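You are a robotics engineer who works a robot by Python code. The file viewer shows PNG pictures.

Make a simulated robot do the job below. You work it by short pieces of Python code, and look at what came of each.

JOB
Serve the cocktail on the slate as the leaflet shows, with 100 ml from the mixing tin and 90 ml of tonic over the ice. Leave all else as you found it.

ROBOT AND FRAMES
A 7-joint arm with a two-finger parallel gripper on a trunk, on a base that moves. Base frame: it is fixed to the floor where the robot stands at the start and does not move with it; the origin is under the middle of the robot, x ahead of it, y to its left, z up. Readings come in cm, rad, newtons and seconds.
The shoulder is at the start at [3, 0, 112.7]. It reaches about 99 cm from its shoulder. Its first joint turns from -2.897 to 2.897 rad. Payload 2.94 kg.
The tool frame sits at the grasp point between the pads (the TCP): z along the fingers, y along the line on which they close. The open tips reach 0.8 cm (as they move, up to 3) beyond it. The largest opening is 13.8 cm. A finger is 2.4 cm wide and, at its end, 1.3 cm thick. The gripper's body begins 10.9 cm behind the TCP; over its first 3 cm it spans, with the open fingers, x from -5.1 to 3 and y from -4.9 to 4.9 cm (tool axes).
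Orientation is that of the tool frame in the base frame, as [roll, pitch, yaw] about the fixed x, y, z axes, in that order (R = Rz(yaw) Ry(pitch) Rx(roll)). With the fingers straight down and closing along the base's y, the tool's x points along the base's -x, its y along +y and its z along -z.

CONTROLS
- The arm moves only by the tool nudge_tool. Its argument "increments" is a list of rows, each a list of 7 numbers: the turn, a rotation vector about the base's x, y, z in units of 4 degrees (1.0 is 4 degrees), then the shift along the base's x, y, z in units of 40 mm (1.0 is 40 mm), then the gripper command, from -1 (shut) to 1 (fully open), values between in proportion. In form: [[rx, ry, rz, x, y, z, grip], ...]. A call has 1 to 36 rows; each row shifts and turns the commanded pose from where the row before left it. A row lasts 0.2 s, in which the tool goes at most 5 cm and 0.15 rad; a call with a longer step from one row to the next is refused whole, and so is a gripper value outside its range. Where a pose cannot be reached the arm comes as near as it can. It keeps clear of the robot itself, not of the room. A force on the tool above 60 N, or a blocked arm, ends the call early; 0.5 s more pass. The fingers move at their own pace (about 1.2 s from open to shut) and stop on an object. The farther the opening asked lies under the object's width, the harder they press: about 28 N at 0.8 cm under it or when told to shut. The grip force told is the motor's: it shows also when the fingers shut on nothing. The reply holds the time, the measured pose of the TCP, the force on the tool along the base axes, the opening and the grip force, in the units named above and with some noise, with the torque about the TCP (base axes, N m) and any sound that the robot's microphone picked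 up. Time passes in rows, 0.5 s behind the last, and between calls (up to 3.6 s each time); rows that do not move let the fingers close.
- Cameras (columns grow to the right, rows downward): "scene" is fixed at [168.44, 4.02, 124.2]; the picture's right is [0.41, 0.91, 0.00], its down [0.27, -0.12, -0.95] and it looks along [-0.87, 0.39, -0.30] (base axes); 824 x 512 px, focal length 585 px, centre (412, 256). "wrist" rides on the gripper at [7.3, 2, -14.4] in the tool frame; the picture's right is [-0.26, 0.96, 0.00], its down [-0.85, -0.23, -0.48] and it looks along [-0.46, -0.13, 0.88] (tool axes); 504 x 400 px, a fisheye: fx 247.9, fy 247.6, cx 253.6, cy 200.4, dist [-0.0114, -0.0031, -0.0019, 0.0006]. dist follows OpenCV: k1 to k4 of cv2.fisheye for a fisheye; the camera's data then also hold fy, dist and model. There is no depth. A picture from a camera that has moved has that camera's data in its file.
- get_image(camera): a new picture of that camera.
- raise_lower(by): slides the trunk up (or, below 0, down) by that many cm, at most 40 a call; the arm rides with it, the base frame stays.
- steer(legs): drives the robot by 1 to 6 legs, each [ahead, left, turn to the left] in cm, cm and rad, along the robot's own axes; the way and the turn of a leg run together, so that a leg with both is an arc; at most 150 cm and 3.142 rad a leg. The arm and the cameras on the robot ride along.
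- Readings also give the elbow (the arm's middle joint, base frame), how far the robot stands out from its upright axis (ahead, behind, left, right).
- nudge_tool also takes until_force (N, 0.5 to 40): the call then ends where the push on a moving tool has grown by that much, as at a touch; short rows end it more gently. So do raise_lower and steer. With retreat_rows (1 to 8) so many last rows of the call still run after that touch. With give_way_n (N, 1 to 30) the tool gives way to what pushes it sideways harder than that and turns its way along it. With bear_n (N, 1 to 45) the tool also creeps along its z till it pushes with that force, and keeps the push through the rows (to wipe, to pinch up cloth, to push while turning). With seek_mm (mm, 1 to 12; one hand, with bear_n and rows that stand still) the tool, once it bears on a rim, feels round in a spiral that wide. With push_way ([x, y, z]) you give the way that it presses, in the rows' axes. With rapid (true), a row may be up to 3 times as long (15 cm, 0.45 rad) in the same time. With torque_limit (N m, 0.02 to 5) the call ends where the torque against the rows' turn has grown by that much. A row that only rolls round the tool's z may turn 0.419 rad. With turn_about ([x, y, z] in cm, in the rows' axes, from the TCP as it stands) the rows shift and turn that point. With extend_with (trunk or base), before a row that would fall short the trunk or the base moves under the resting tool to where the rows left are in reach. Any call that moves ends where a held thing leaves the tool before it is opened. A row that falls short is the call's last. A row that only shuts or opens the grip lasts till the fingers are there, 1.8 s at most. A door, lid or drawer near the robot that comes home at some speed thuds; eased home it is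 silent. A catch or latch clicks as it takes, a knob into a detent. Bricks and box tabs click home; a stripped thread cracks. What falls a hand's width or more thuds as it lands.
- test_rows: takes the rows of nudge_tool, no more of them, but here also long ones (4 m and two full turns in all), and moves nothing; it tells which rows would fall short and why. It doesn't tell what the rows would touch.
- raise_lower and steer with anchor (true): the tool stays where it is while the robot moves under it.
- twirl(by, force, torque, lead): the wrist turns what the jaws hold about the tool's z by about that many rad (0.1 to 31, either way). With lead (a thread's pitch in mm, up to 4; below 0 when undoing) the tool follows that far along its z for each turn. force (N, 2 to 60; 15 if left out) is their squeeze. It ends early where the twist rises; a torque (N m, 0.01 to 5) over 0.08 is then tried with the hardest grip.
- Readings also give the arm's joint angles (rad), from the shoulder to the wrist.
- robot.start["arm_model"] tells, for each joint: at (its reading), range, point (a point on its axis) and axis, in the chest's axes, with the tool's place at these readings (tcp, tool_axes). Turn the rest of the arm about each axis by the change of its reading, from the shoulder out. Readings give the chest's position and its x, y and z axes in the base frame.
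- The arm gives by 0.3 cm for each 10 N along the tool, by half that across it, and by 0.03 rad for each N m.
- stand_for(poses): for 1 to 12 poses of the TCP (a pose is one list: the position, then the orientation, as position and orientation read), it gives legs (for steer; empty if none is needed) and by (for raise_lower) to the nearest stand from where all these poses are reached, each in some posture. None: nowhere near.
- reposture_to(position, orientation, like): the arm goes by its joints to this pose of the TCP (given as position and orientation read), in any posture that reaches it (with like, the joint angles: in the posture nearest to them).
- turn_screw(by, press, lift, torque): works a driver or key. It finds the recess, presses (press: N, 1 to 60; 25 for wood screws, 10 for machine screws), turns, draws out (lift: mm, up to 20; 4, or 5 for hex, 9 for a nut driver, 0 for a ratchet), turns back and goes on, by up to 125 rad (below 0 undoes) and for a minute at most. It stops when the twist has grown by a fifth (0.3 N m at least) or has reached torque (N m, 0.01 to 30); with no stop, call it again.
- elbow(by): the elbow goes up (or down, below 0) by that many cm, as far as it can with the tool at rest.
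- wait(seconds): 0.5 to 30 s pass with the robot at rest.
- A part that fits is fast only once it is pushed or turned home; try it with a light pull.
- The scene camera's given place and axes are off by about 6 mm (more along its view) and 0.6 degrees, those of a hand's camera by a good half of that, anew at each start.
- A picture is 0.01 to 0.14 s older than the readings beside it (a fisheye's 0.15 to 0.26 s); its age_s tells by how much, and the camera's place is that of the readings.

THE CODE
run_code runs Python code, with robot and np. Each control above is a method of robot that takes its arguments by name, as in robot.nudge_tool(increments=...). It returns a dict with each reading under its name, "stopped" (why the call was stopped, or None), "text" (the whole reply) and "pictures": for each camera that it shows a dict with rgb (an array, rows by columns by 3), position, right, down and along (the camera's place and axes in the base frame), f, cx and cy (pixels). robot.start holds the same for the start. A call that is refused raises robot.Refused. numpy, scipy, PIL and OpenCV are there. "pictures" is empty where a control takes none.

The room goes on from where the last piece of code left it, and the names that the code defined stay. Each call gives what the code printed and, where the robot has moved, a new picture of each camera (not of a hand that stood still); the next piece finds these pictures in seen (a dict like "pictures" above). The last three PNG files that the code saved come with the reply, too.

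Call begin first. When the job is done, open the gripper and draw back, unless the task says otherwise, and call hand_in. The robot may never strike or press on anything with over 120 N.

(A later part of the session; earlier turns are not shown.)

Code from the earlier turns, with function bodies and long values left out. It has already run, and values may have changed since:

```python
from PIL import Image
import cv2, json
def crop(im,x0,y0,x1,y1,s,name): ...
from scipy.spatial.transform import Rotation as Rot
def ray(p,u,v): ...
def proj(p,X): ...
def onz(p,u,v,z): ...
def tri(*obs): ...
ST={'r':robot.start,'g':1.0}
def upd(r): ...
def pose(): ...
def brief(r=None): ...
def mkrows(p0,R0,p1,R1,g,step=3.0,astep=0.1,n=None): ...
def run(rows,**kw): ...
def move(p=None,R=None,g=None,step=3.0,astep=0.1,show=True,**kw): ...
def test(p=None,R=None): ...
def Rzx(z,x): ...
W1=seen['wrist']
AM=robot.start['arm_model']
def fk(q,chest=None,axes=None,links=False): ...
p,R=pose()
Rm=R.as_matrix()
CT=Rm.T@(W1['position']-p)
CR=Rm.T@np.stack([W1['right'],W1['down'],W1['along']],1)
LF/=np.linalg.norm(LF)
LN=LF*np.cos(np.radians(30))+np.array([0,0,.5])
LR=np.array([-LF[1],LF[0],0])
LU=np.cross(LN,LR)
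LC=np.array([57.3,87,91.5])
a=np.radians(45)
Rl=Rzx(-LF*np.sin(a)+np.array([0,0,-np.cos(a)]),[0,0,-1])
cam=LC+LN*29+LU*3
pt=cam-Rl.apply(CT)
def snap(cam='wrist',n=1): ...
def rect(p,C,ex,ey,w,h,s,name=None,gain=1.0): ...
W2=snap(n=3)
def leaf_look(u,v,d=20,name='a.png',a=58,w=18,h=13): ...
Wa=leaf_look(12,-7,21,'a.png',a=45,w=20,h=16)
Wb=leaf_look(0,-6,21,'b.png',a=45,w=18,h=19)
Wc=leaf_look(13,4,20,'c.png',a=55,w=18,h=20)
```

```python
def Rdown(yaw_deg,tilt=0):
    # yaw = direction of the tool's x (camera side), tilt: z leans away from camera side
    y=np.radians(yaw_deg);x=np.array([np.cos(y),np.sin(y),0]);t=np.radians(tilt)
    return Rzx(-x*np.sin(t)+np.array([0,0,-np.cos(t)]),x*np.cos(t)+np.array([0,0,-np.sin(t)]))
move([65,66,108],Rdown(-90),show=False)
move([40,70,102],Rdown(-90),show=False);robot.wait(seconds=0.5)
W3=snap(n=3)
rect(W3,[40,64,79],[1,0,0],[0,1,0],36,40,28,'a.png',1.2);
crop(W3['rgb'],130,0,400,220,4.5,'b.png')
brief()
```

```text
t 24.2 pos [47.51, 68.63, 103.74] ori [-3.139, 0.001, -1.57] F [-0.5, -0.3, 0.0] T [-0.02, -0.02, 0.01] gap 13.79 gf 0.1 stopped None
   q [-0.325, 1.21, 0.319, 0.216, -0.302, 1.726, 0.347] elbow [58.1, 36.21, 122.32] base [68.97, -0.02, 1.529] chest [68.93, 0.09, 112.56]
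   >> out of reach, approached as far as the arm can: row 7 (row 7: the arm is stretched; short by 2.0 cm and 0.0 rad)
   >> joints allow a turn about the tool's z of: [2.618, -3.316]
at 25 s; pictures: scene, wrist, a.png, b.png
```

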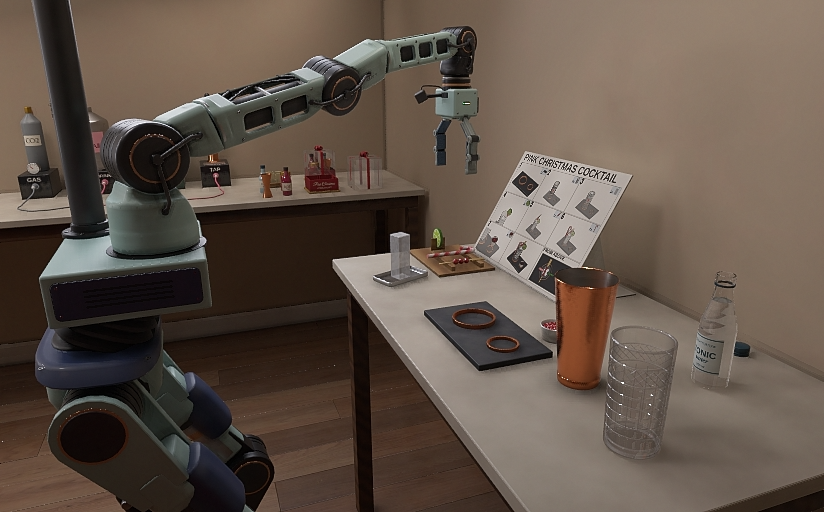

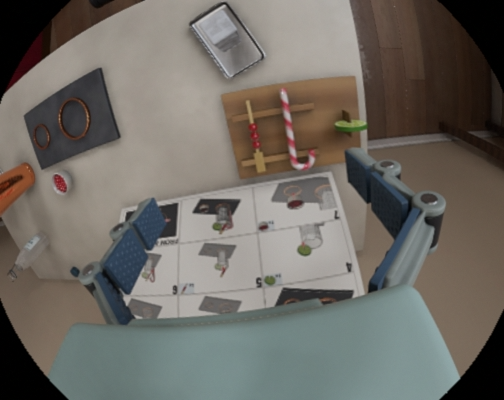

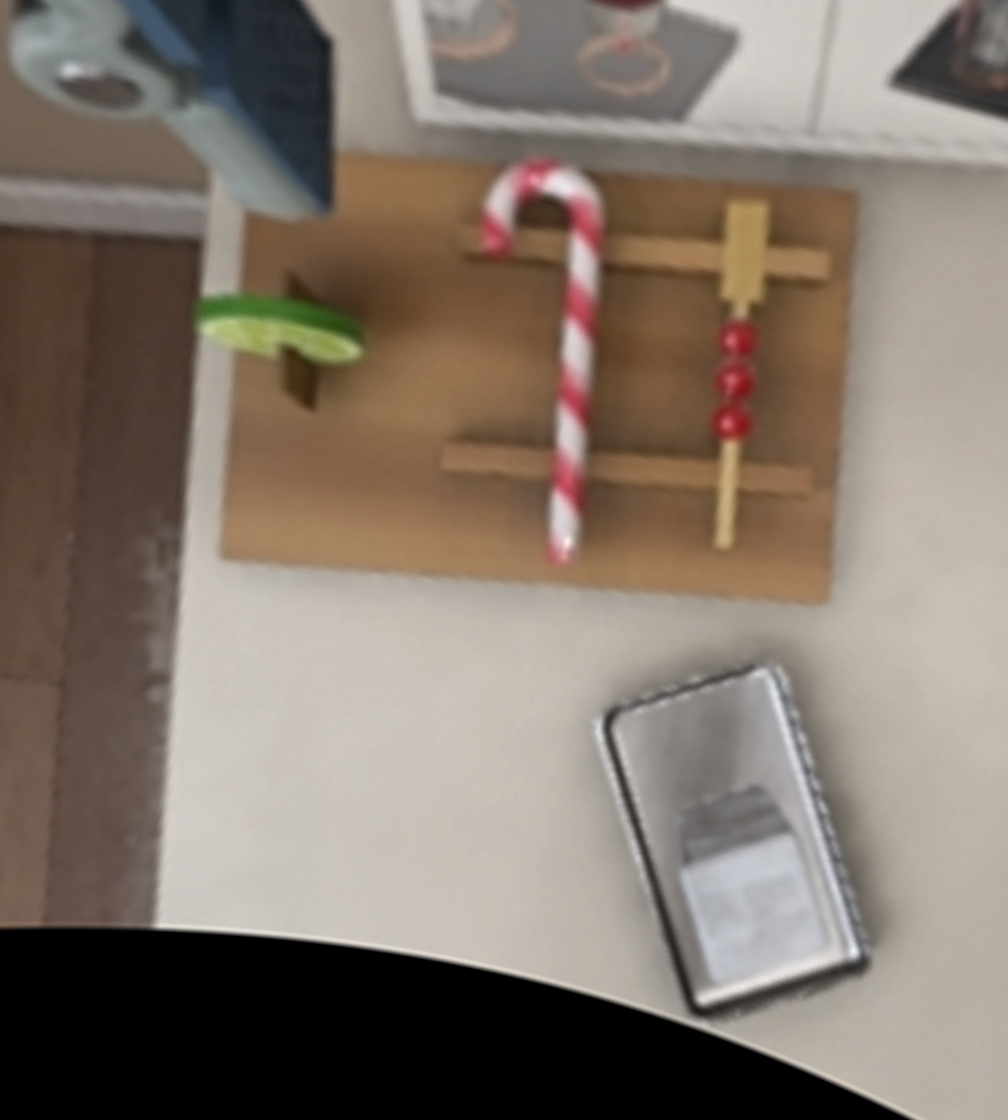

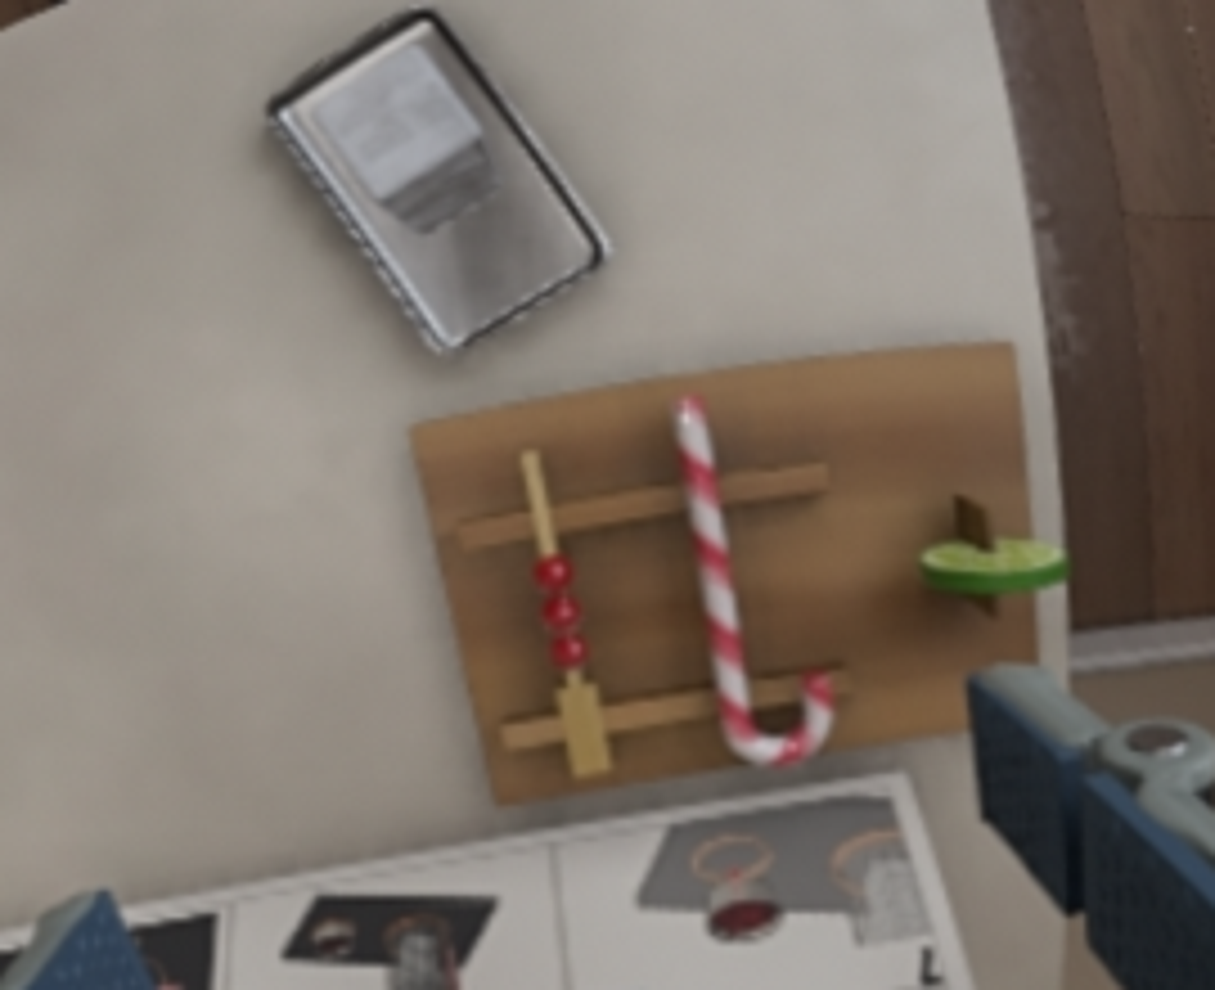

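```python
def goto_base(x,y,h):
    bx,by,bh=ST['r']['robot x, y, heading'];d=np.array([x-bx,y-by]);c,s=np.cos(bh),np.sin(bh)
    r=upd(robot.steer(legs=[[float(c*d[0]+s*d[1]),float(-s*d[0]+c*d[1]),0.0]]))
    if abs(h-r['robot x, y, heading'][2])>0.08: r=upd(robot.steer(legs=[[0,0,float(h-r['robot x, y, heading'][2])]]))
    brief(r)
move([62,50,112],Rdown(-90),show=False)
goto_base(88,4,1.5)
VIEWS=[]
def view(n=3):
    upd(robot.wait(seconds=0.5))
    ims=[];ps=[];ax=[]
    for i in range(n):
        r=robot.get_image(camera='wrist');p=r['pictures']['wrist'];ims.append(p['rgb'].astype(np.float32))
        ps.append(p['position']);ax.append(np.stack([p['right'],p['down'],p['along']],1))
    p=dict(p);p['rgb']=np.clip(np.mean(ims,0),0,255).astype(np.uint8)
    p['position']=np.mean(ps,0);M=Rot.from_matrix(np.array(ax)).mean().as_matrix()
    p['right'],p['down'],p['along']=M.T
    p['spread']=np.std(ps,0)
    return p
for pos,R in [([82,58,100],Rdown(-90)),([80,56,97],Rdown(-150)),([82,54,99],Rdown(-200)),([80,56,104],Rdown(-20)),([80,58,90],Rdown(-90,20))]:
    move(pos,R,show=False);VIEWS.append(view());brief();print(VIEWS[-1]['spread'])
Image.fromarray(np.vstack([np.hstack([v['rgb'] for v in VIEWS[:2]]),np.hstack([v['rgb'] for v in VIEWS[2:4]])])).save('a.png')
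```

```text
t 29.5 pos [80.97, 54.12, 112.02] ori [3.141, 0.002, -1.566] F [-0.5, 0.1, -1.9] T [0.02, -0.03, -0.02] gap 13.79 gf 0.1 stopped None
   q [0.148, 0.298, 0.422, 1.593, -0.126, 1.278, 0.248] elbow [89.09, 20.58, 146.15] base [88.08, 3.65, 1.533] chest [87.75, 3.93, 112.54]
t 31.9 pos [82.15, 57.86, 100.2] ori [3.141, 0.002, -1.566] F [0.0, -0.3, 0.0] T [0.02, 0.02, 0.0] gap 13.79 gf 0.0 stopped None
   q [0.119, 0.508, 0.367, 1.642, -0.206, 1.03, 0.267] elbow [89.85, 26.94, 142.55] base [88.1, 3.66, 1.533] chest [87.79, 3.93, 112.54]
   >> mean force: [-0.09, 0.11, -0.04]
[0. 0. 0.]
t 35.0 pos [79.97, 56.0, 96.91] ori [-3.138, -0.004, -2.62] F [0.2, 0.7, 0.3] T [0.05, 0.01, -0.01] gap 13.79 gf 0.0 stopped None
   q [-0.106, 0.494, 0.127, 1.735, -0.075, 0.922, 1.272] elbow [86.13, 26.92, 142.82] base [88.1, 3.66, 1.533] chest [87.79, 3.93, 112.54]
   >> mean force: [-0.07, -0.33, 0.09]
[0. 0. 0.]
t 37.7 pos [81.94, 54.05, 98.93] ori [3.14, 0.002, 2.788] F [0.2, -0.2, 0.0] T [-0.01, -0.01, 0.01] gap 13.79 gf 0.0 stopped None
   q [-0.202, 0.407, -0.042, 1.803, 0.017, 0.932, 2.037] elbow [85.38, 24.06, 144.37] base [88.1, 3.66, 1.533] chest [87.79, 3.93, 112.55]
   >> mean force: [0.23, 0.21, 0.23]
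[0. 0. 0.]
t 42.8 pos [80.86, 55.27, 102.08] ori [3.139, -0.001, 0.912] F [0.0, 1.2, 1.1] T [-0.01, 0.0, 0.01] gap 13.79 gf 0.0 stopped None
   q [-0.984, 1.59, -2.014, 1.728, 1.513, 2.009, 3.009] elbow [60.6, 30.75, 114.16] base [88.1, 3.66, 1.533] chest [87.9, 3.96, 113.36]
   >> mean force: [0.01, 0.15, -0.04]
[0. 0. 0.]
t 43.6 pos [80.77, 55.16, 102.07] ori [3.139, -0.001, 0.912] F [0.3, -0.9, -0.3] T [0.02, -0.01, 0.0] gap 13.79 gf 0.0 stopped None
   q [-0.988, 1.59, -2.014, 1.731, 1.511, 2.009, 3.007] elbow [60.6, 30.75, 114.16] base [88.1, 3.66, 1.533] chest [87.9, 3.96, 113.36]
   >> mean force: [-0.25, -0.42, 0.31]
[0. 0. 0.]
at 44 s; pictures: scene, wrist, a.png
```

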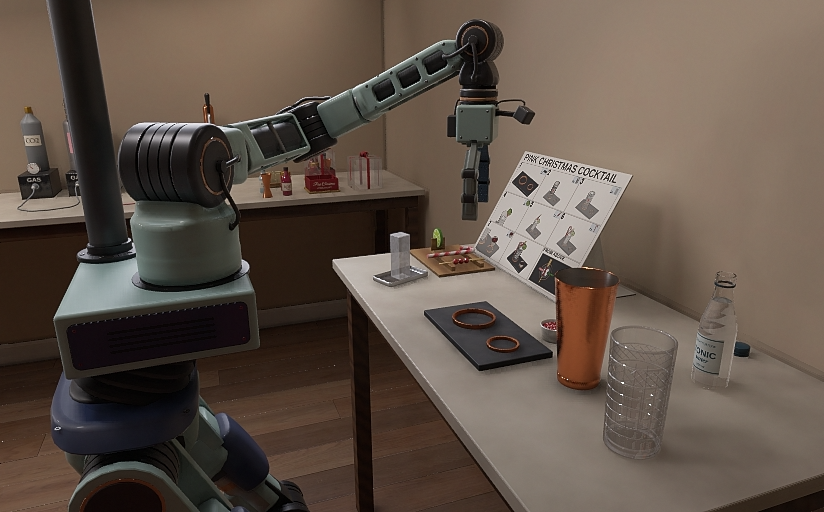

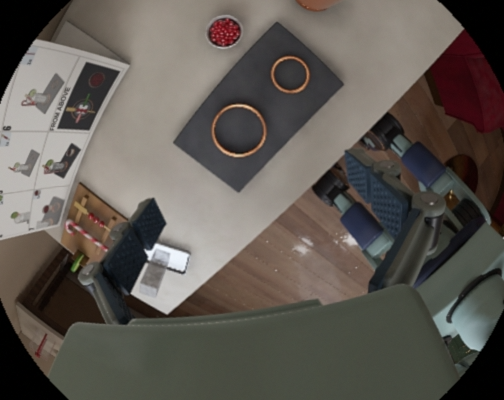

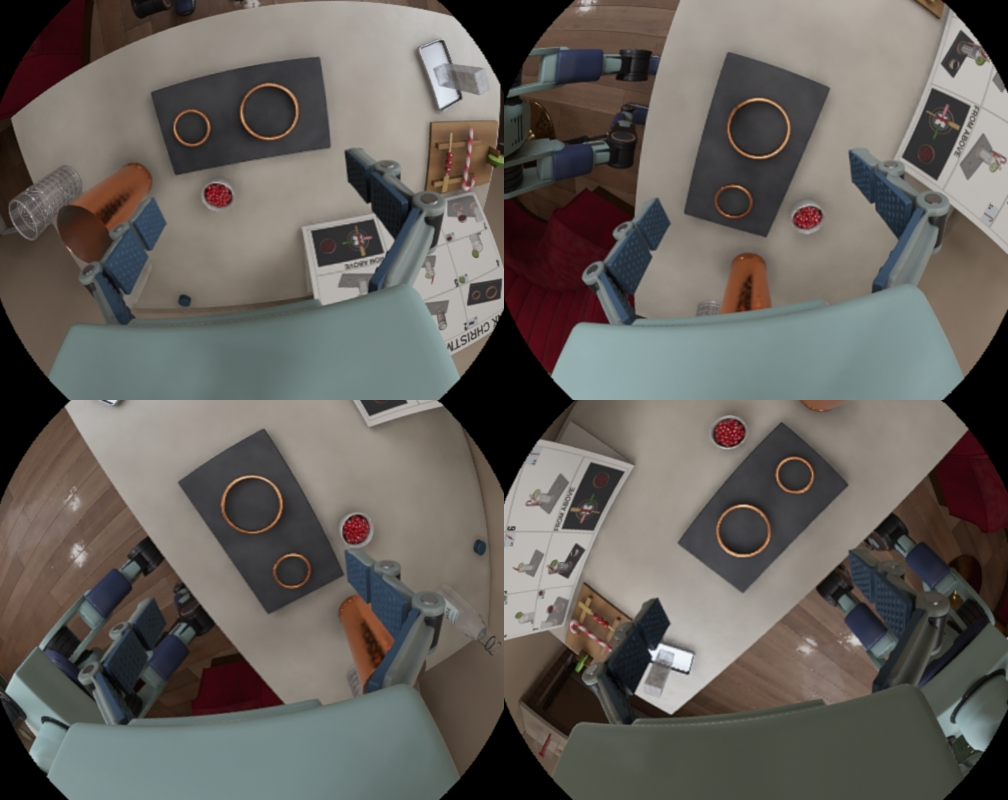

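```python
print(ST['r']['text'])
def move(p=None,R=None,g=None,step=3.0,astep=0.1,show=True,check=True,**kw):
    p0,R0=pose()
    if g is not None: ST['g']=g
    p=p0 if p is None else np.array(p,float);R=R0 if R is None else R
    assert (R*R0.inv()).magnitude()<2.6,'turn too large'
    rows=mkrows(p0,R0,p,R,ST['g'],step,astep)
    if check:
        tr=mkrows(p0,R0,p,R,ST['g'],n=min(len(rows),36))
        t=robot.test_rows(increments=[[float(x) for x in row] for row in tr])['text']
        if not t.startswith('every row is in reach'): raise RuntimeError(t)
    r=run(rows,**kw)
    if show or r['stopped']: brief(r)
    p1,R1=pose()
    if 'until_force' not in kw and (np.linalg.norm(p1-p)>1.0 or (R1*R.inv()).magnitude()>0.06):
        print(r['text']); raise RuntimeError('not reached')
    return r
move([80,55,106],Rdown(-240))
move([80,55,106],Rdown(-170))
move([80,55,106],Rdown(-90))
```

```text
time: 43.6
position: [80.77, 55.16, 102.07]
orientation: [3.139, -0.001, 0.912]
ft_force: [0.3, -0.9, -0.3]
mean force: [-0.25, -0.42, 0.31]
torque: [0.02, -0.01, 0.0]
finger_gap: 13.79
gripper_force: 0.0
joint angles: [-0.988, 1.59, -2.014, 1.731, 1.511, 2.009, 3.007]
elbow: [60.6, 30.75, 114.16]
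trunk travel left (down, up): [-35.4, 10.0]
robot x, y, heading: [88.1, 3.66, 1.533]
stands out: [57.7, 28.3, 35.6, 28.3]
chest position: [87.9, 3.96, 113.36]
chest axes: [[0.0411, 0.9992, 0.0], [-0.9992, 0.0411, 0.0], [0.0, 0.0, 1.0]]
t 46.5 pos [80.11, 55.14, 106.04] ori [3.14, 0.001, 2.09] F [0.3, 0.2, 0.6] T [0.0, 0.01, 0.0] gap 13.79 gf 0.0 stopped None
   q [-1.098, 1.183, -1.747, 1.672, 1.162, 1.693, 1.944] elbow [60.83, 26.23, 127.47] base [88.1, 3.66, 1.533] chest [87.91, 3.96, 113.35]
   >> joints allow a turn about the tool's z of: [1.047, -5.585]
t 49.5 pos [79.9, 55.09, 105.85] ori [3.141, -0.002, -2.967] F [0.6, -0.1, 0.6] T [0.0, 0.02, -0.01] gap 13.79 gf 0.0 stopped None
   q [-1.121, 1.019, -1.6, 1.677, 1.019, 1.543, 0.799] elbow [62.67, 24.23, 132.19] base [88.1, 3.66, 1.533] chest [87.91, 3.96, 113.4]
   >> joints allow a turn about the tool's z of: [2.269, -4.363]
t 52.6 pos [80.14, 54.83, 106.21] ori [3.139, -0.004, -1.574] F [0.1, 0.2, 0.4] T [-0.02, 0.0, 0.0] gap 13.79 gf 0.0 stopped None
   q [-1.101, 0.803, -1.396, 1.681, 0.808, 1.372, -0.466] elbow [66.6, 22.68, 137.93] base [88.11, 3.66, 1.533] chest [87.91, 3.95, 113.34]
   >> joints allow a turn about the tool's z of: [3.665, -2.967]
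at 53 s; pictures: scene, wrist
```

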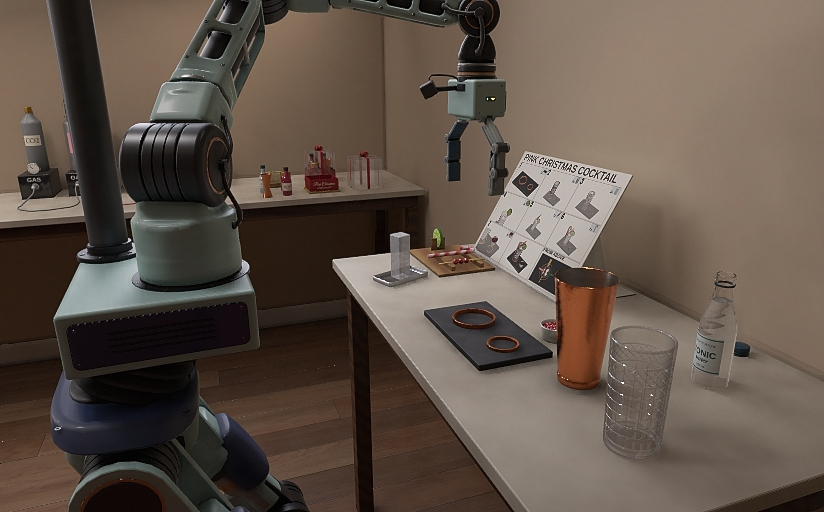

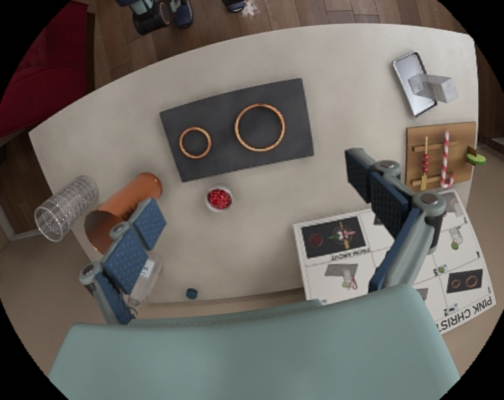

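```python
upd(robot.elbow(by=12));brief()
VIEWS=VIEWS[:4]
for pos,R in [([80,56,98],Rdown(-30)),([82,58,90],Rdown(-90,20))]:
    move(pos,R,show=False);VIEWS.append(view());brief()
    p,R=pose();Rm=R.as_matrix();v=VIEWS[-1]
    print(Rm.T@(v['position']-p),(Rm.T@np.stack([v['right'],v['down'],v['along']],1)).ravel())
SC0=snap('scene',5)
ims=[rect(v,[82,56,79],[1,0,0],[0,1,0],32,20,20) for v in VIEWS]+[rect(SC0,[82,56,79],[1,0,0],[0,1,0],32,20,20),rect(W1,[82,56,79],[1,0,0],[0,1,0],32,20,20)]
Image.fromarray(np.vstack([np.hstack(ims[i:i+2]) for i in (0,2,4,6)])).save('a.png')
```

```text
t 54.2 pos [80.13, 54.85, 106.22] ori [3.141, -0.002, -1.576] F [0.7, -0.1, -0.1] T [0.03, 0.0, -0.01] gap 13.79 gf 0.1 stopped None
   q [-0.637, 0.401, -0.555, 1.682, 0.23, 1.124, -0.019] elbow [79.89, 21.83, 145.38] base [88.11, 3.66, 1.533] chest [87.92, 3.96, 113.37]
   >> out of reach, approached as far as the arm can: row 1
t 57.3 pos [80.0, 56.0, 97.74] ori [-3.141, 0.0, -0.523] F [0.1, 0.4, 0.2] T [0.0, 0.01, -0.02] gap 13.79 gf 0.1 stopped None
   q [-0.424, 0.489, -0.288, 1.737, 0.166, 0.941, -1.021] elbow [81.32, 25.7, 142.94] base [88.1, 3.66, 1.533] chest [87.84, 3.99, 112.59]
   >> mean force: [0.07, 0.03, -0.37]
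[  7.446   1.874 -14.661] [-0.26  -0.849 -0.46   0.966 -0.229 -0.123 -0.001 -0.476  0.879]
t 60.5 pos [82.04, 58.04, 90.11] ori [3.141, 0.35, -1.565] F [-0.1, 0.0, -0.4] T [0.0, 0.02, 0.02] gap 13.79 gf 0.1 stopped None
   q [-0.531, 0.522, -0.412, 2.068, 0.564, 0.279, -0.363] elbow [79.37, 25.9, 142.07] base [88.1, 3.66, 1.533] chest [87.85, 3.99, 112.6]
   >> mean force: [-0.23, 0.11, 0.14]
[  7.22    1.807 -14.515] [-0.263 -0.848 -0.46   0.965 -0.23  -0.126  0.001 -0.477  0.879]
at 61 s; pictures: scene, wrist, a.png
```

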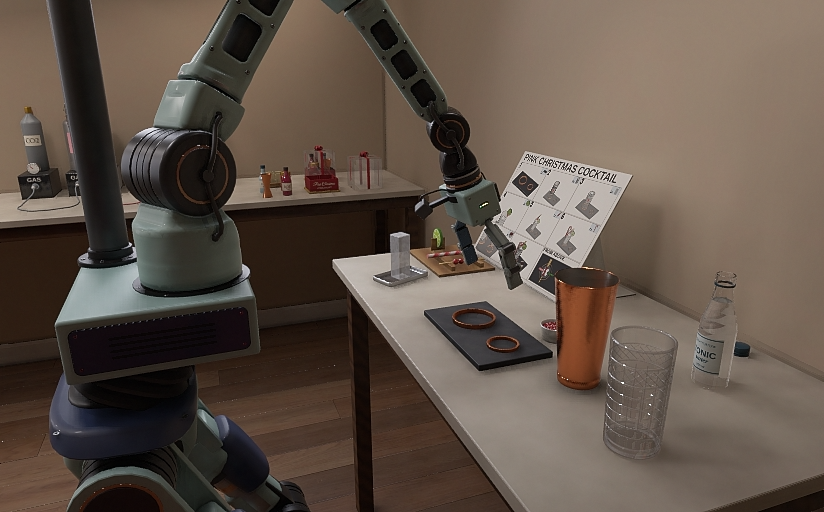

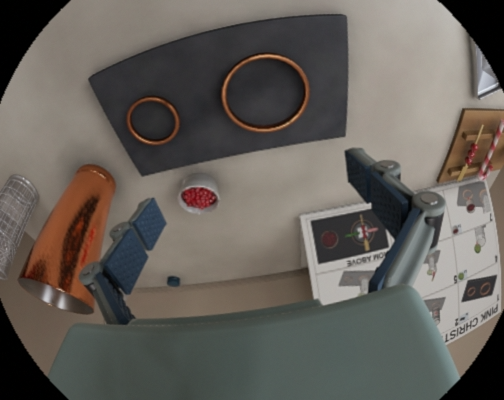

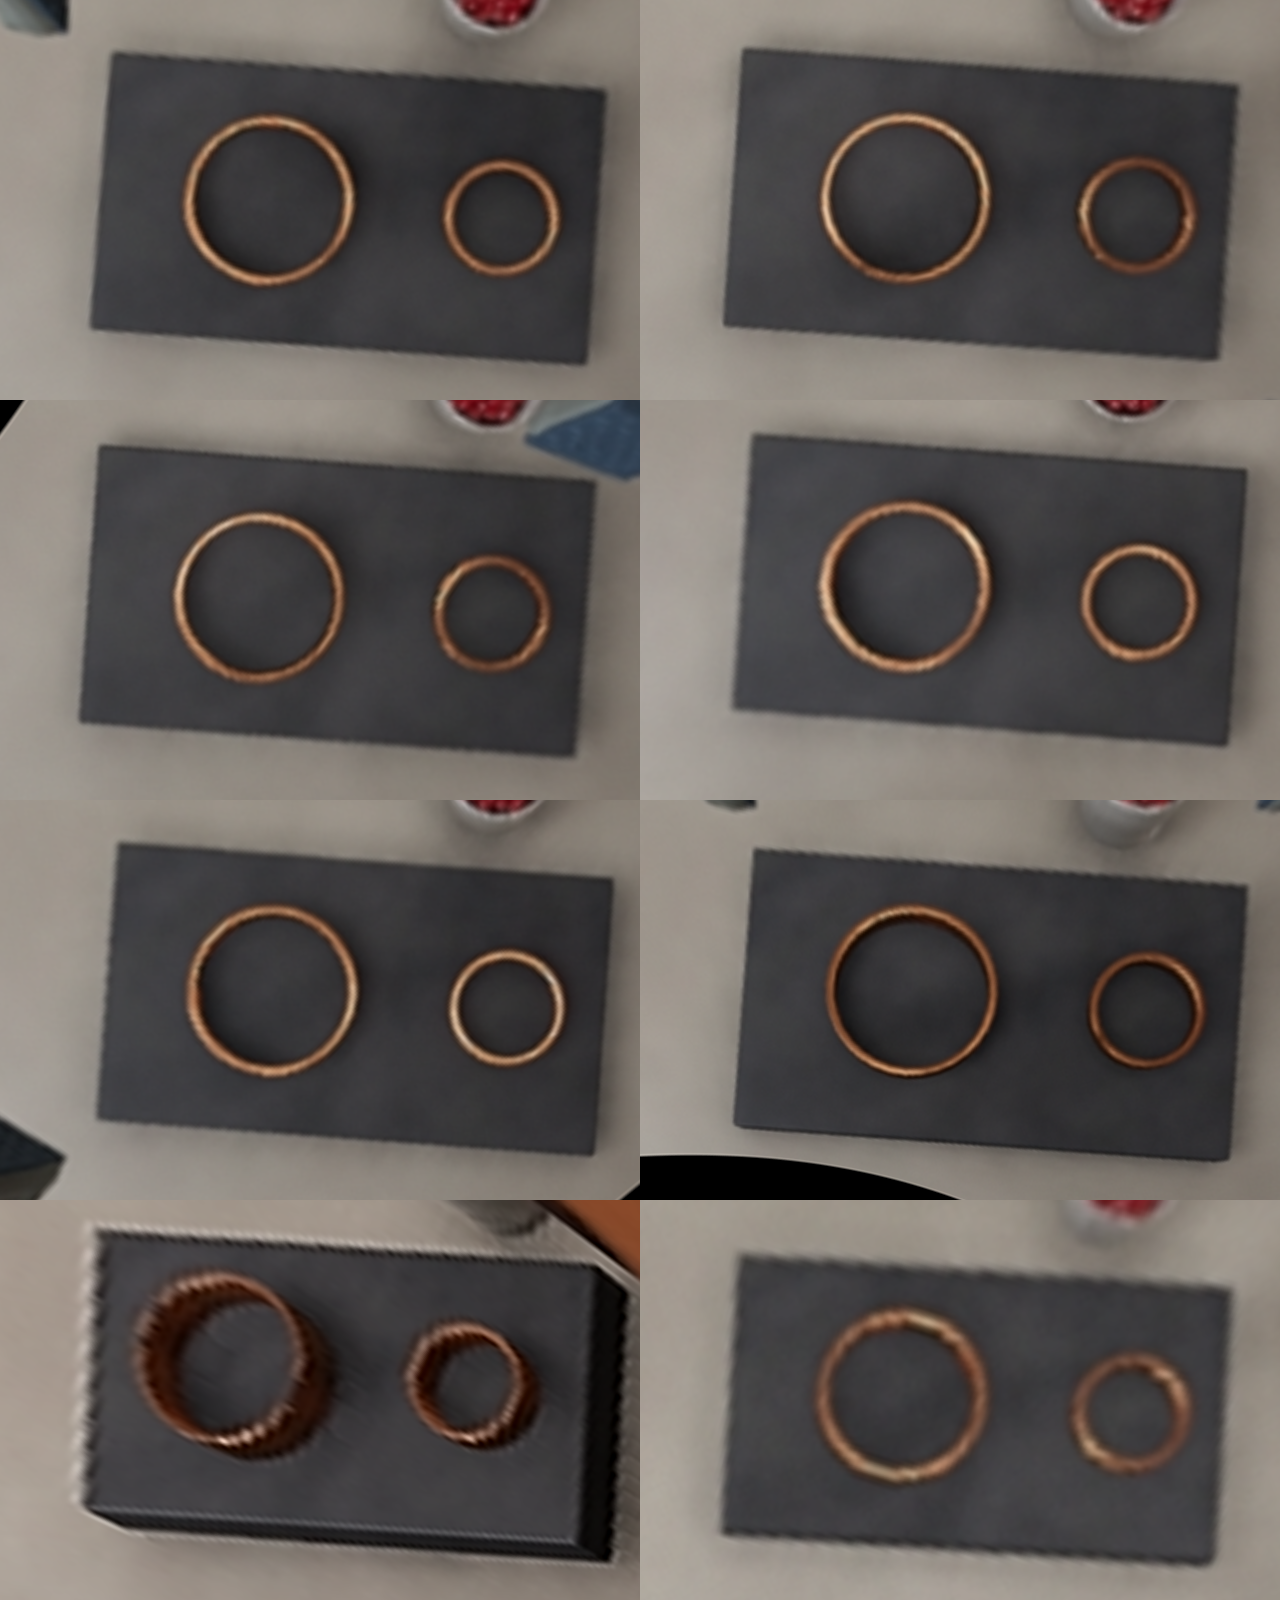

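```python
from scipy.optimize import least_squares
# nominal mount from averaged readings
cts=[];crs=[]
for i in range(25):
    r=robot.get_image(camera='wrist');v=r['pictures']['wrist']
    if 'position' not in r: r=robot.wait(seconds=0.5)
    Rm=Rot.from_euler('xyz',r['orientation']).as_matrix()
    cts.append(Rm.T@(v['position']-np.array(r['position'])));crs.append(Rm.T@np.stack([v['right'],v['down'],v['along']],1))
CT=np.mean(cts,0);CR=Rot.from_matrix(np.array(crs)).mean().as_matrix();print(CT,np.std(cts,0),CR)
def corr(p,d):
    q=dict(p);M=np.stack([p['right'],p['down'],p['along']],1)
    q['position']=np.array(p['position'])+M@d[:3];M2=M@Rot.from_rotvec(d[3:]).as_matrix()
    q['right'],q['down'],q['along']=M2.T;return q
allv=VIEWS+[SC0,W1]
cor=[[(113,51),(607,90),(587,365),(91,328)],[(743,48),(1240,85),(1219,361),(723,325)],[(99,444),(596,482),(575,757),(79,721)],[(752,434),(1248,469),(1228,746),(733,709)],[(118,843),(614,879),(595,1156),(97,1119)],[(754,849),(1249,886),(1229,1158),(735,1123)],[(95,1229),(596,1266),(577,1544),(85,1503)],[(738,1254),(1232,1288),(1214,1564),(722,1533)]]
obs=[];P0=[]
for j in range(4):
    for i,v in enumerate(allv):
        u,w=cor[i][j];u%=640;w%=400
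        X=np.array([66+u/20,66-w/20,79]);obs.append((v,j,proj(v,X)[0],2.0))
    P0.append(X)
# leaflet features by template matching in the rectified pictures
ref=cv2.cvtColor(rect(W2,LC,LR,LU,44,32,16),cv2.COLOR_RGB2GRAY)
pts=cv2.goodFeaturesToTrack(ref,60,0.05,30).reshape(-1,2).astype(int)
others=[Wa,Wb,Wc,W3,W1,SC0]+VIEWS
og=[cv2.cvtColor(rect(v,LC,LR,LU,44,32,16),cv2.COLOR_RGB2GRAY) for v in others]
L3=lambda u,w:LC+LR*(u/16-22)+LU*(16-w/16)
for (u,w) in pts:
    if not(50<u<ref.shape[1]-50 and 50<w<ref.shape[0]-50): continue
    T=cv2.GaussianBlur(ref,(0,0),1.0)[w-24:w+25,u-24:u+25];o=[]
    for v,g in zip(others,og):
        m=cv2.matchTemplate(g[w-48:w+49,u-48:u+49],T,cv2.TM_CCOEFF_NORMED);_,mx,_,(a,b)=cv2.minMaxLoc(m)
        if mx>0.85 and 0<a<48 and 0<b<48:
            da=0.5*(m[b,a-1]-m[b,a+1])/(m[b,a-1]-2*mx+m[b,a+1]);db=0.5*(m[b-1,a]-m[b+1,a])/(m[b-1,a]-2*mx+m[b+1,a])
            o.append((v,len(P0),proj(v,L3(u+a+da-24,w+b+db-24))[0],1.0))
    if len(o)>=3:
        obs+=o+[(W2,len(P0),proj(W2,L3(u,w))[0],1.0)];P0.append(L3(u,w))
print(len(P0),len(obs))
vs={id(o[0]):o[0] for o in obs}
def res(x):
    P=x[12:].reshape(-1,3);cv={k:corr(v,x[:6] if v.get('model')=='fisheye' else x[6:12]) for k,v in vs.items()}
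    r=[(proj(cv[id(v)],P[j])[0]-uv)*w for v,j,uv,w in obs]
    return np.concatenate(r+[x[:3]/0.4*.4,x[3:6]/0.007*.4,x[6:9]/0.7*.4,x[9:12]/0.01*.4])
s=least_squares(res,np.concatenate([np.zeros(12),np.ravel(P0)]),loss='soft_l1',f_scale=0.5,x_scale='jac',max_nfev=30)
DW=s.x[:6];DS=s.x[6:12];print(DW,np.degrees(DW[3:]),DS,np.degrees(DS[3:]),np.median(abs(s.fun)),np.std(s.fun));print(s.x[12:24].reshape(4,3));print(s.fun[:64].reshape(4,16)/2)
```

```text
[  7.22    1.807 -14.515] [0. 0. 0.] [[-0.262 -0.848 -0.46 ]
 [ 0.965 -0.23  -0.126]
 [ 0.001 -0.477  0.879]]
35 256
[ 0.444  0.083 -0.02  -0.009 -0.004 -0.004] [-0.487 -0.207 -0.246] [-0.029 -0.143 -0.229 -0.002 -0.002  0.   ] [-0.103 -0.142  0.028] 0.26234825529716943 0.8268372792395957
[[71.433 63.827 79.212]
 [96.214 62.076 79.248]
 [95.219 48.314 79.209]
 [70.443 50.068 79.1  ]]
[[ 0.431  0.039 -0.543  0.076  0.459 -0.13   0.045  0.062  0.243 -0.196  0.373 -0.02   0.217  0.214 -2.554  0.58 ]
 [ 0.051  0.735 -0.397 -0.26   0.891 -0.16   0.433 -0.035  0.016 -0.118  0.514 -0.023 -0.02  -0.098 -2.354 -0.097]
 [-0.034  0.756 -0.076 -0.32   0.604 -0.392  0.182  0.173  0.071  0.303 -0.287 -0.645  0.111 -0.053 -1.965  0.294]
 [ 0.017  0.434 -0.32   0.097  0.814 -0.389 -0.107  0.01  -0.058 -0.137  0.661 -0.845 -1.525  0.042 -1.562  1.263]]
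at 73 s; pictures: scene, wrist
```

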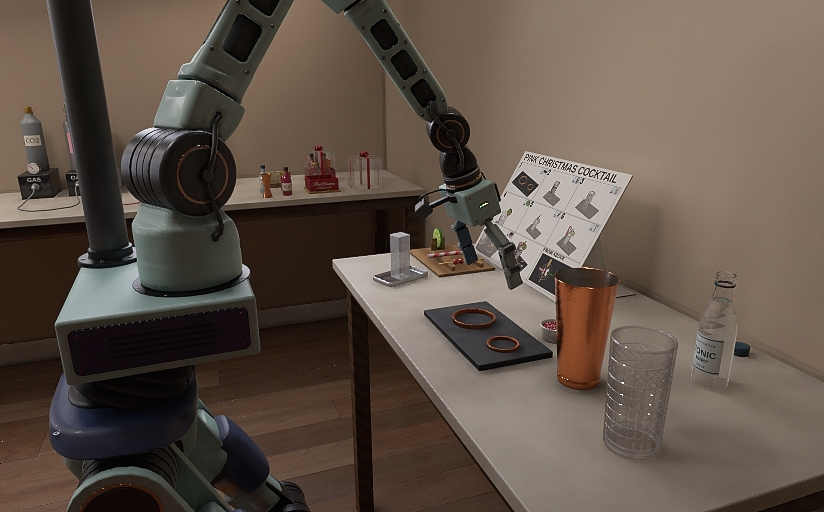

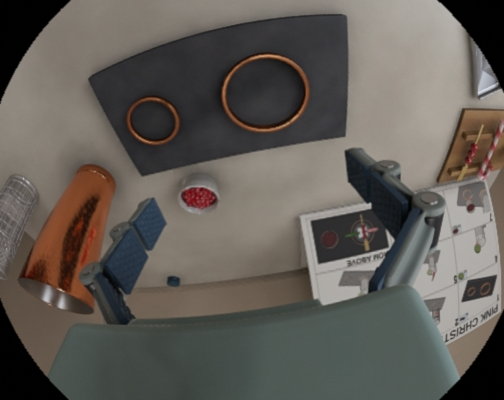

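```python
old={id(v) for v in [W1,W2,Wa,Wb,Wc,W3]}
def shift(p,d):
    q=dict(p);R=Rot.from_rotvec([0,0,d[2]]);c=np.array([69,0,0.])
    q['position']=R.apply(p['position']-c)+c+[d[0],d[1],0]
    for k in ('right','down','along'): q[k]=R.apply(p[k])
    return q
def res2(x):
    P=x[15:].reshape(-1,3);cv={k:corr(shift(v,x[12:15]) if k in old else v,x[:6] if v.get('model')=='fisheye' else x[6:12]) for k,v in vs.items()}
    r=[(proj(cv[id(v)],P[j])[0]-uv)*w for v,j,uv,w in obs]
    return np.concatenate(r+[x[:3]/0.4*.4,x[3:6]/0.007*.4,x[6:9]/0.7*.4,x[9:12]/0.01*.4])
s2=least_squares(res2,np.concatenate([s.x[:12],np.zeros(3),s.x[12:]]),loss='soft_l1',f_scale=0.5,x_scale='jac',max_nfev=30)
print(s2.x[:6],np.degrees(s2.x[3:6]),s2.x[6:12],s2.x[12:15],np.median(abs(s2.fun)),s.cost,s2.cost);print(s2.x[15:27].reshape(4,3));print(s2.fun[:64].reshape(4,16)/2)
for k,v in vs.items():
    e=np.array([s2.fun[2*i:2*i+2]/o[3] for i,o in enumerate(obs) if o[0] is v]);print(k in old,len(e),np.median(e,0),np.median(abs(e),0))
```

```text
[ 0.502  0.203 -0.045 -0.007 -0.006 -0.001] [-0.4   -0.334 -0.041] [-0.114 -0.378  0.037 -0.002 -0.001  0.006] [0.551 0.024 0.003] 0.23428548760844592 65.42969310054156 54.46308588641149
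[[71.507 63.822 79.429]
 [96.174 61.991 79.416]
 [95.111 48.295 79.441]
 [70.495 50.135 79.404]]
[[ 0.271 -0.149 -0.764 -0.002  0.186 -0.191 -0.017  0.073  0.125 -0.216  0.149  0.153  0.338  0.295 -0.967  0.34 ]
 [-0.03   0.549 -0.491 -0.328  0.717 -0.381  0.185  0.042  0.001 -0.159  0.291  0.163 -0.048 -0.025 -0.973 -0.566]
 [-0.105  0.658 -0.217 -0.281  0.446 -0.454 -0.059  0.177 -0.08   0.365 -0.603 -0.289  0.113 -0.118 -0.344 -0.249]
 [-0.262  0.27  -0.646  0.231  0.593 -0.306 -0.156  0.121 -0.151 -0.163  0.419 -0.604 -1.246  0.001  0.266  1.154]]
False 25 [0.032 0.161] [0.047 0.178]
False 12 [-0.612  0.125] [0.612 0.157]
False 4 [ 0.519 -0.343] [0.519 0.343]
False 22 [-0.115  0.038] [0.155 0.109]
False 9 [ 0.126 -0.478] [0.133 0.478]
False 23 [ 0.09  -0.048] [0.127 0.074]
False 29 [ 0.017 -0.006] [0.103 0.064]
True 15 [-1.41  0.44] [1.41  0.512]
True 25 [ 1.057 -0.215] [1.057 0.226]
True 20 [-0.45   0.205] [0.45  0.205]
True 31 [ 0.08  -0.164] [0.195 0.164]
True 19 [-0.735  0.347] [0.735 0.347]
True 22 [ 0.852 -0.141] [0.852 0.196]
at 73 s; pictures: none, as the robot has not moved
```

```python
DW=(s.x[:6]+s2.x[:6])/2;DS=s2.x[6:12]
CTS=[[7.057,1.85,-14.472],[7.446,1.874,-14.661],[7.22,1.807,-14.515]]
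def wv(n=3):
    v=view(n);p,R=pose();CTS.append(R.inv().apply(v['position']-p));q=corr(v,DW);q['tp']=p;q['tR']=R;q['gap']=ST['r']['finger_gap'];return q
def sv(n=3): return corr(snap('scene',n),DS)
def grip(g,show=False):
    ST['g']=g;r=run([[0,0,0,0,0,0,g]]);
    if show: brief(r)
    return r
move([85,50,106],Rdown(-90),show=False)
move([118,30,108],Rdown(-28),show=True)
FS=[];FW=[];ims=[]
for g in (1,0.3,0.05,-0.45,-0.8,-1):
    grip(g);w=wv(2);sc=sv(2);FS.append(sc);FW.append(w);print(g,w['gap'],w['tp'])
    o=rect(sc,w['tp']+[0,0,4],w['tR'].apply([0,1,0]),[0,0,1],20,18,20,gain=1.4)
    for k in range(-4,13):
        y=int((13-k)*20);cv2.line(o,(195,y),(205,y),(255,255,0) if k else (255,0,0),1)
    ims.append(o)
Image.fromarray(np.vstack([np.hstack(ims[:3]),np.hstack(ims[3:])])).save('a.png')
Image.fromarray(np.vstack([np.hstack([v['rgb'] for v in FW[:3]]),np.hstack([v['rgb'] for v in FW[3:]])])).save('b.png')
```

```text
t 78.4 pos [117.78, 30.21, 107.96] ori [-3.14, 0.001, -0.487] F [-0.1, -1.2, -0.6] T [-0.05, 0.01, -0.01] gap 13.79 gf 0.1 stopped None
   q [-0.218, 0.117, -1.155, 2.005, 0.124, 1.089, -2.115] elbow [90.32, 12.71, 148.19] base [88.1, 3.66, 1.533] chest [87.77, 4.11, 112.69]
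   >> joints allow a turn about the tool's z of: [6.109, -0.873]
1 13.79 [117.76  30.25 107.94]
0.3 8.94 [117.76  30.25 107.94]
0.05 7.25 [117.76  30.25 107.94]
-0.45 3.75 [117.76  30.25 107.94]
-0.8 1.34 [117.76  30.24 107.94]
-1 0.02 [117.76  30.25 107.94]
at 85 s; pictures: scene, wrist, a.png, b.png
```

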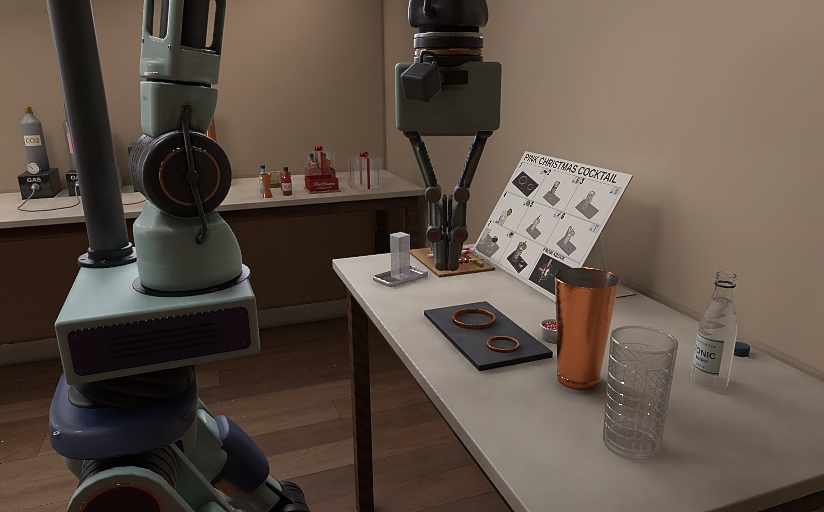

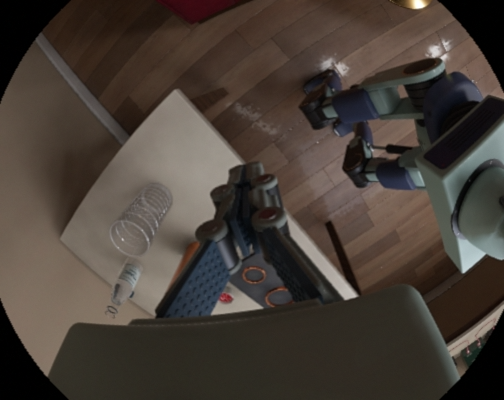

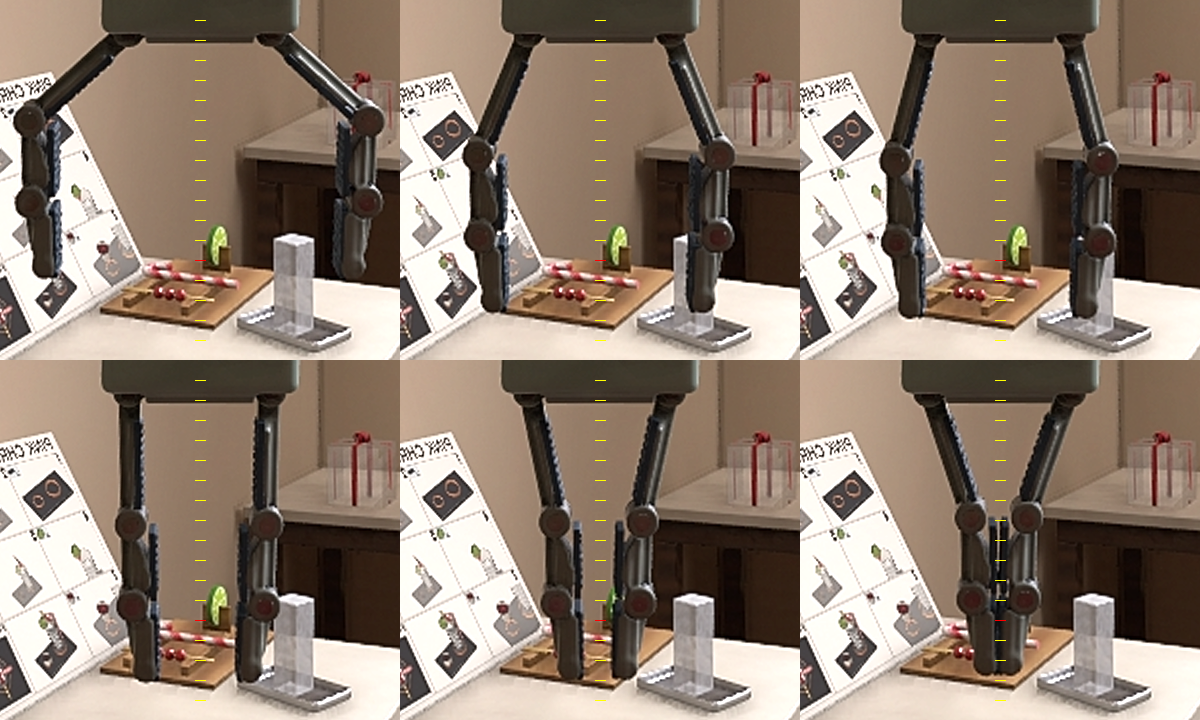

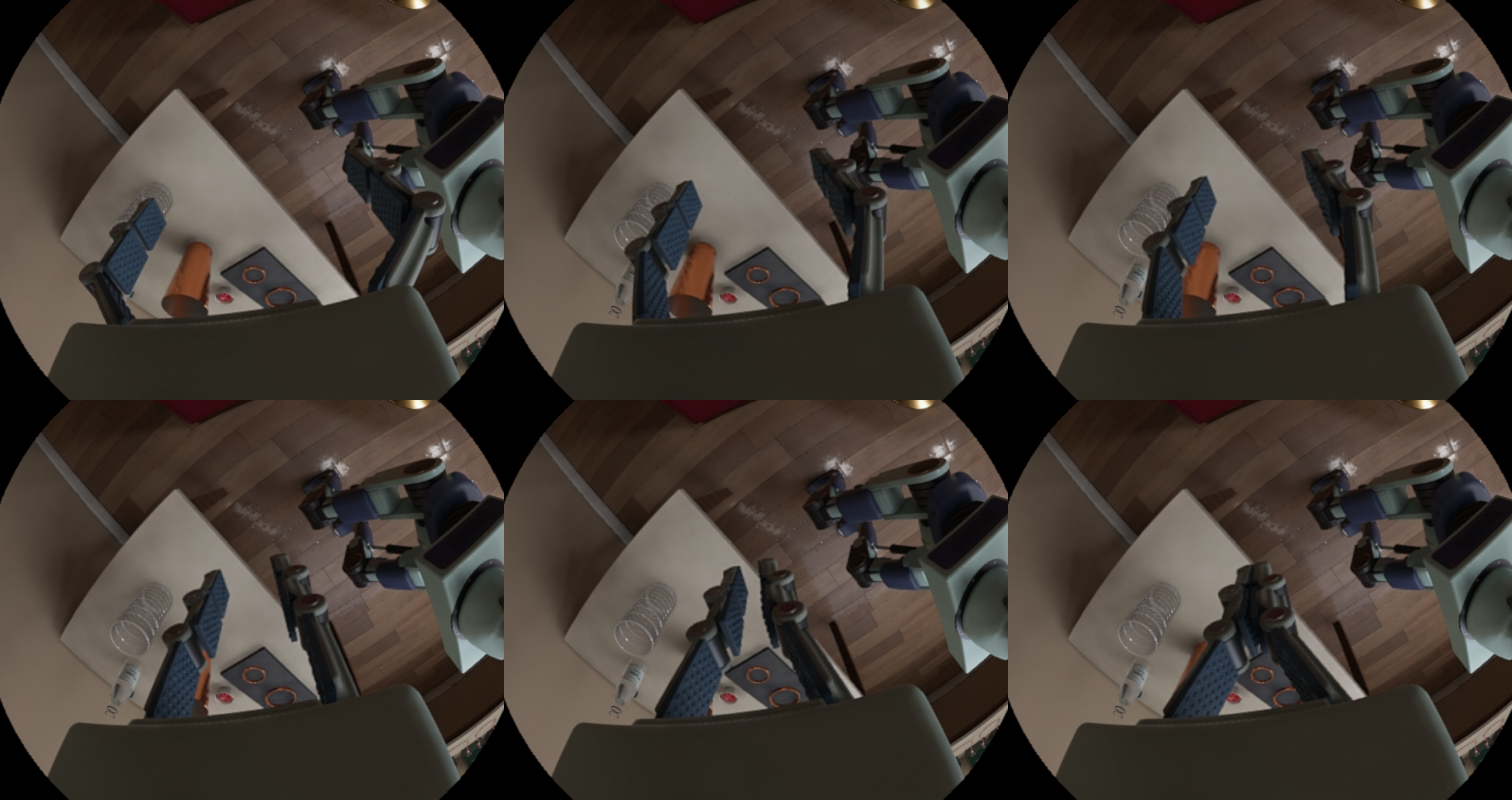

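```python
def tipz(gap): return 3.0-(6.5-np.sqrt(6.5**2-(gap/2-2.0)**2))
def G(gap): return float(np.clip(gap/6.9-1,-1,1))
grip(1)
move([119,60,103],Rdown(-90),show=False);Vg=wv()
move([106,64,104],Rdown(-90),show=False);Vt=wv()
SC1=sv(5)
a=rect(Vg,[120,57,93],[1,0,0],[0,1,0],14,14,40,gain=1.3);b=rect(Vt,[104,61,95],[1,0,0],[0,1,0],14,14,40,gain=1.3)
Image.fromarray(np.hstack([a,b])).save('a.png')
crop(SC1['rgb'],540,255,760,470,5,'b.png')
Image.fromarray(np.hstack([Vg['rgb'],Vt['rgb']])).save('c.png')
```

```text
at 92 s; pictures: scene, wrist, a.png, b.png, c.png
```

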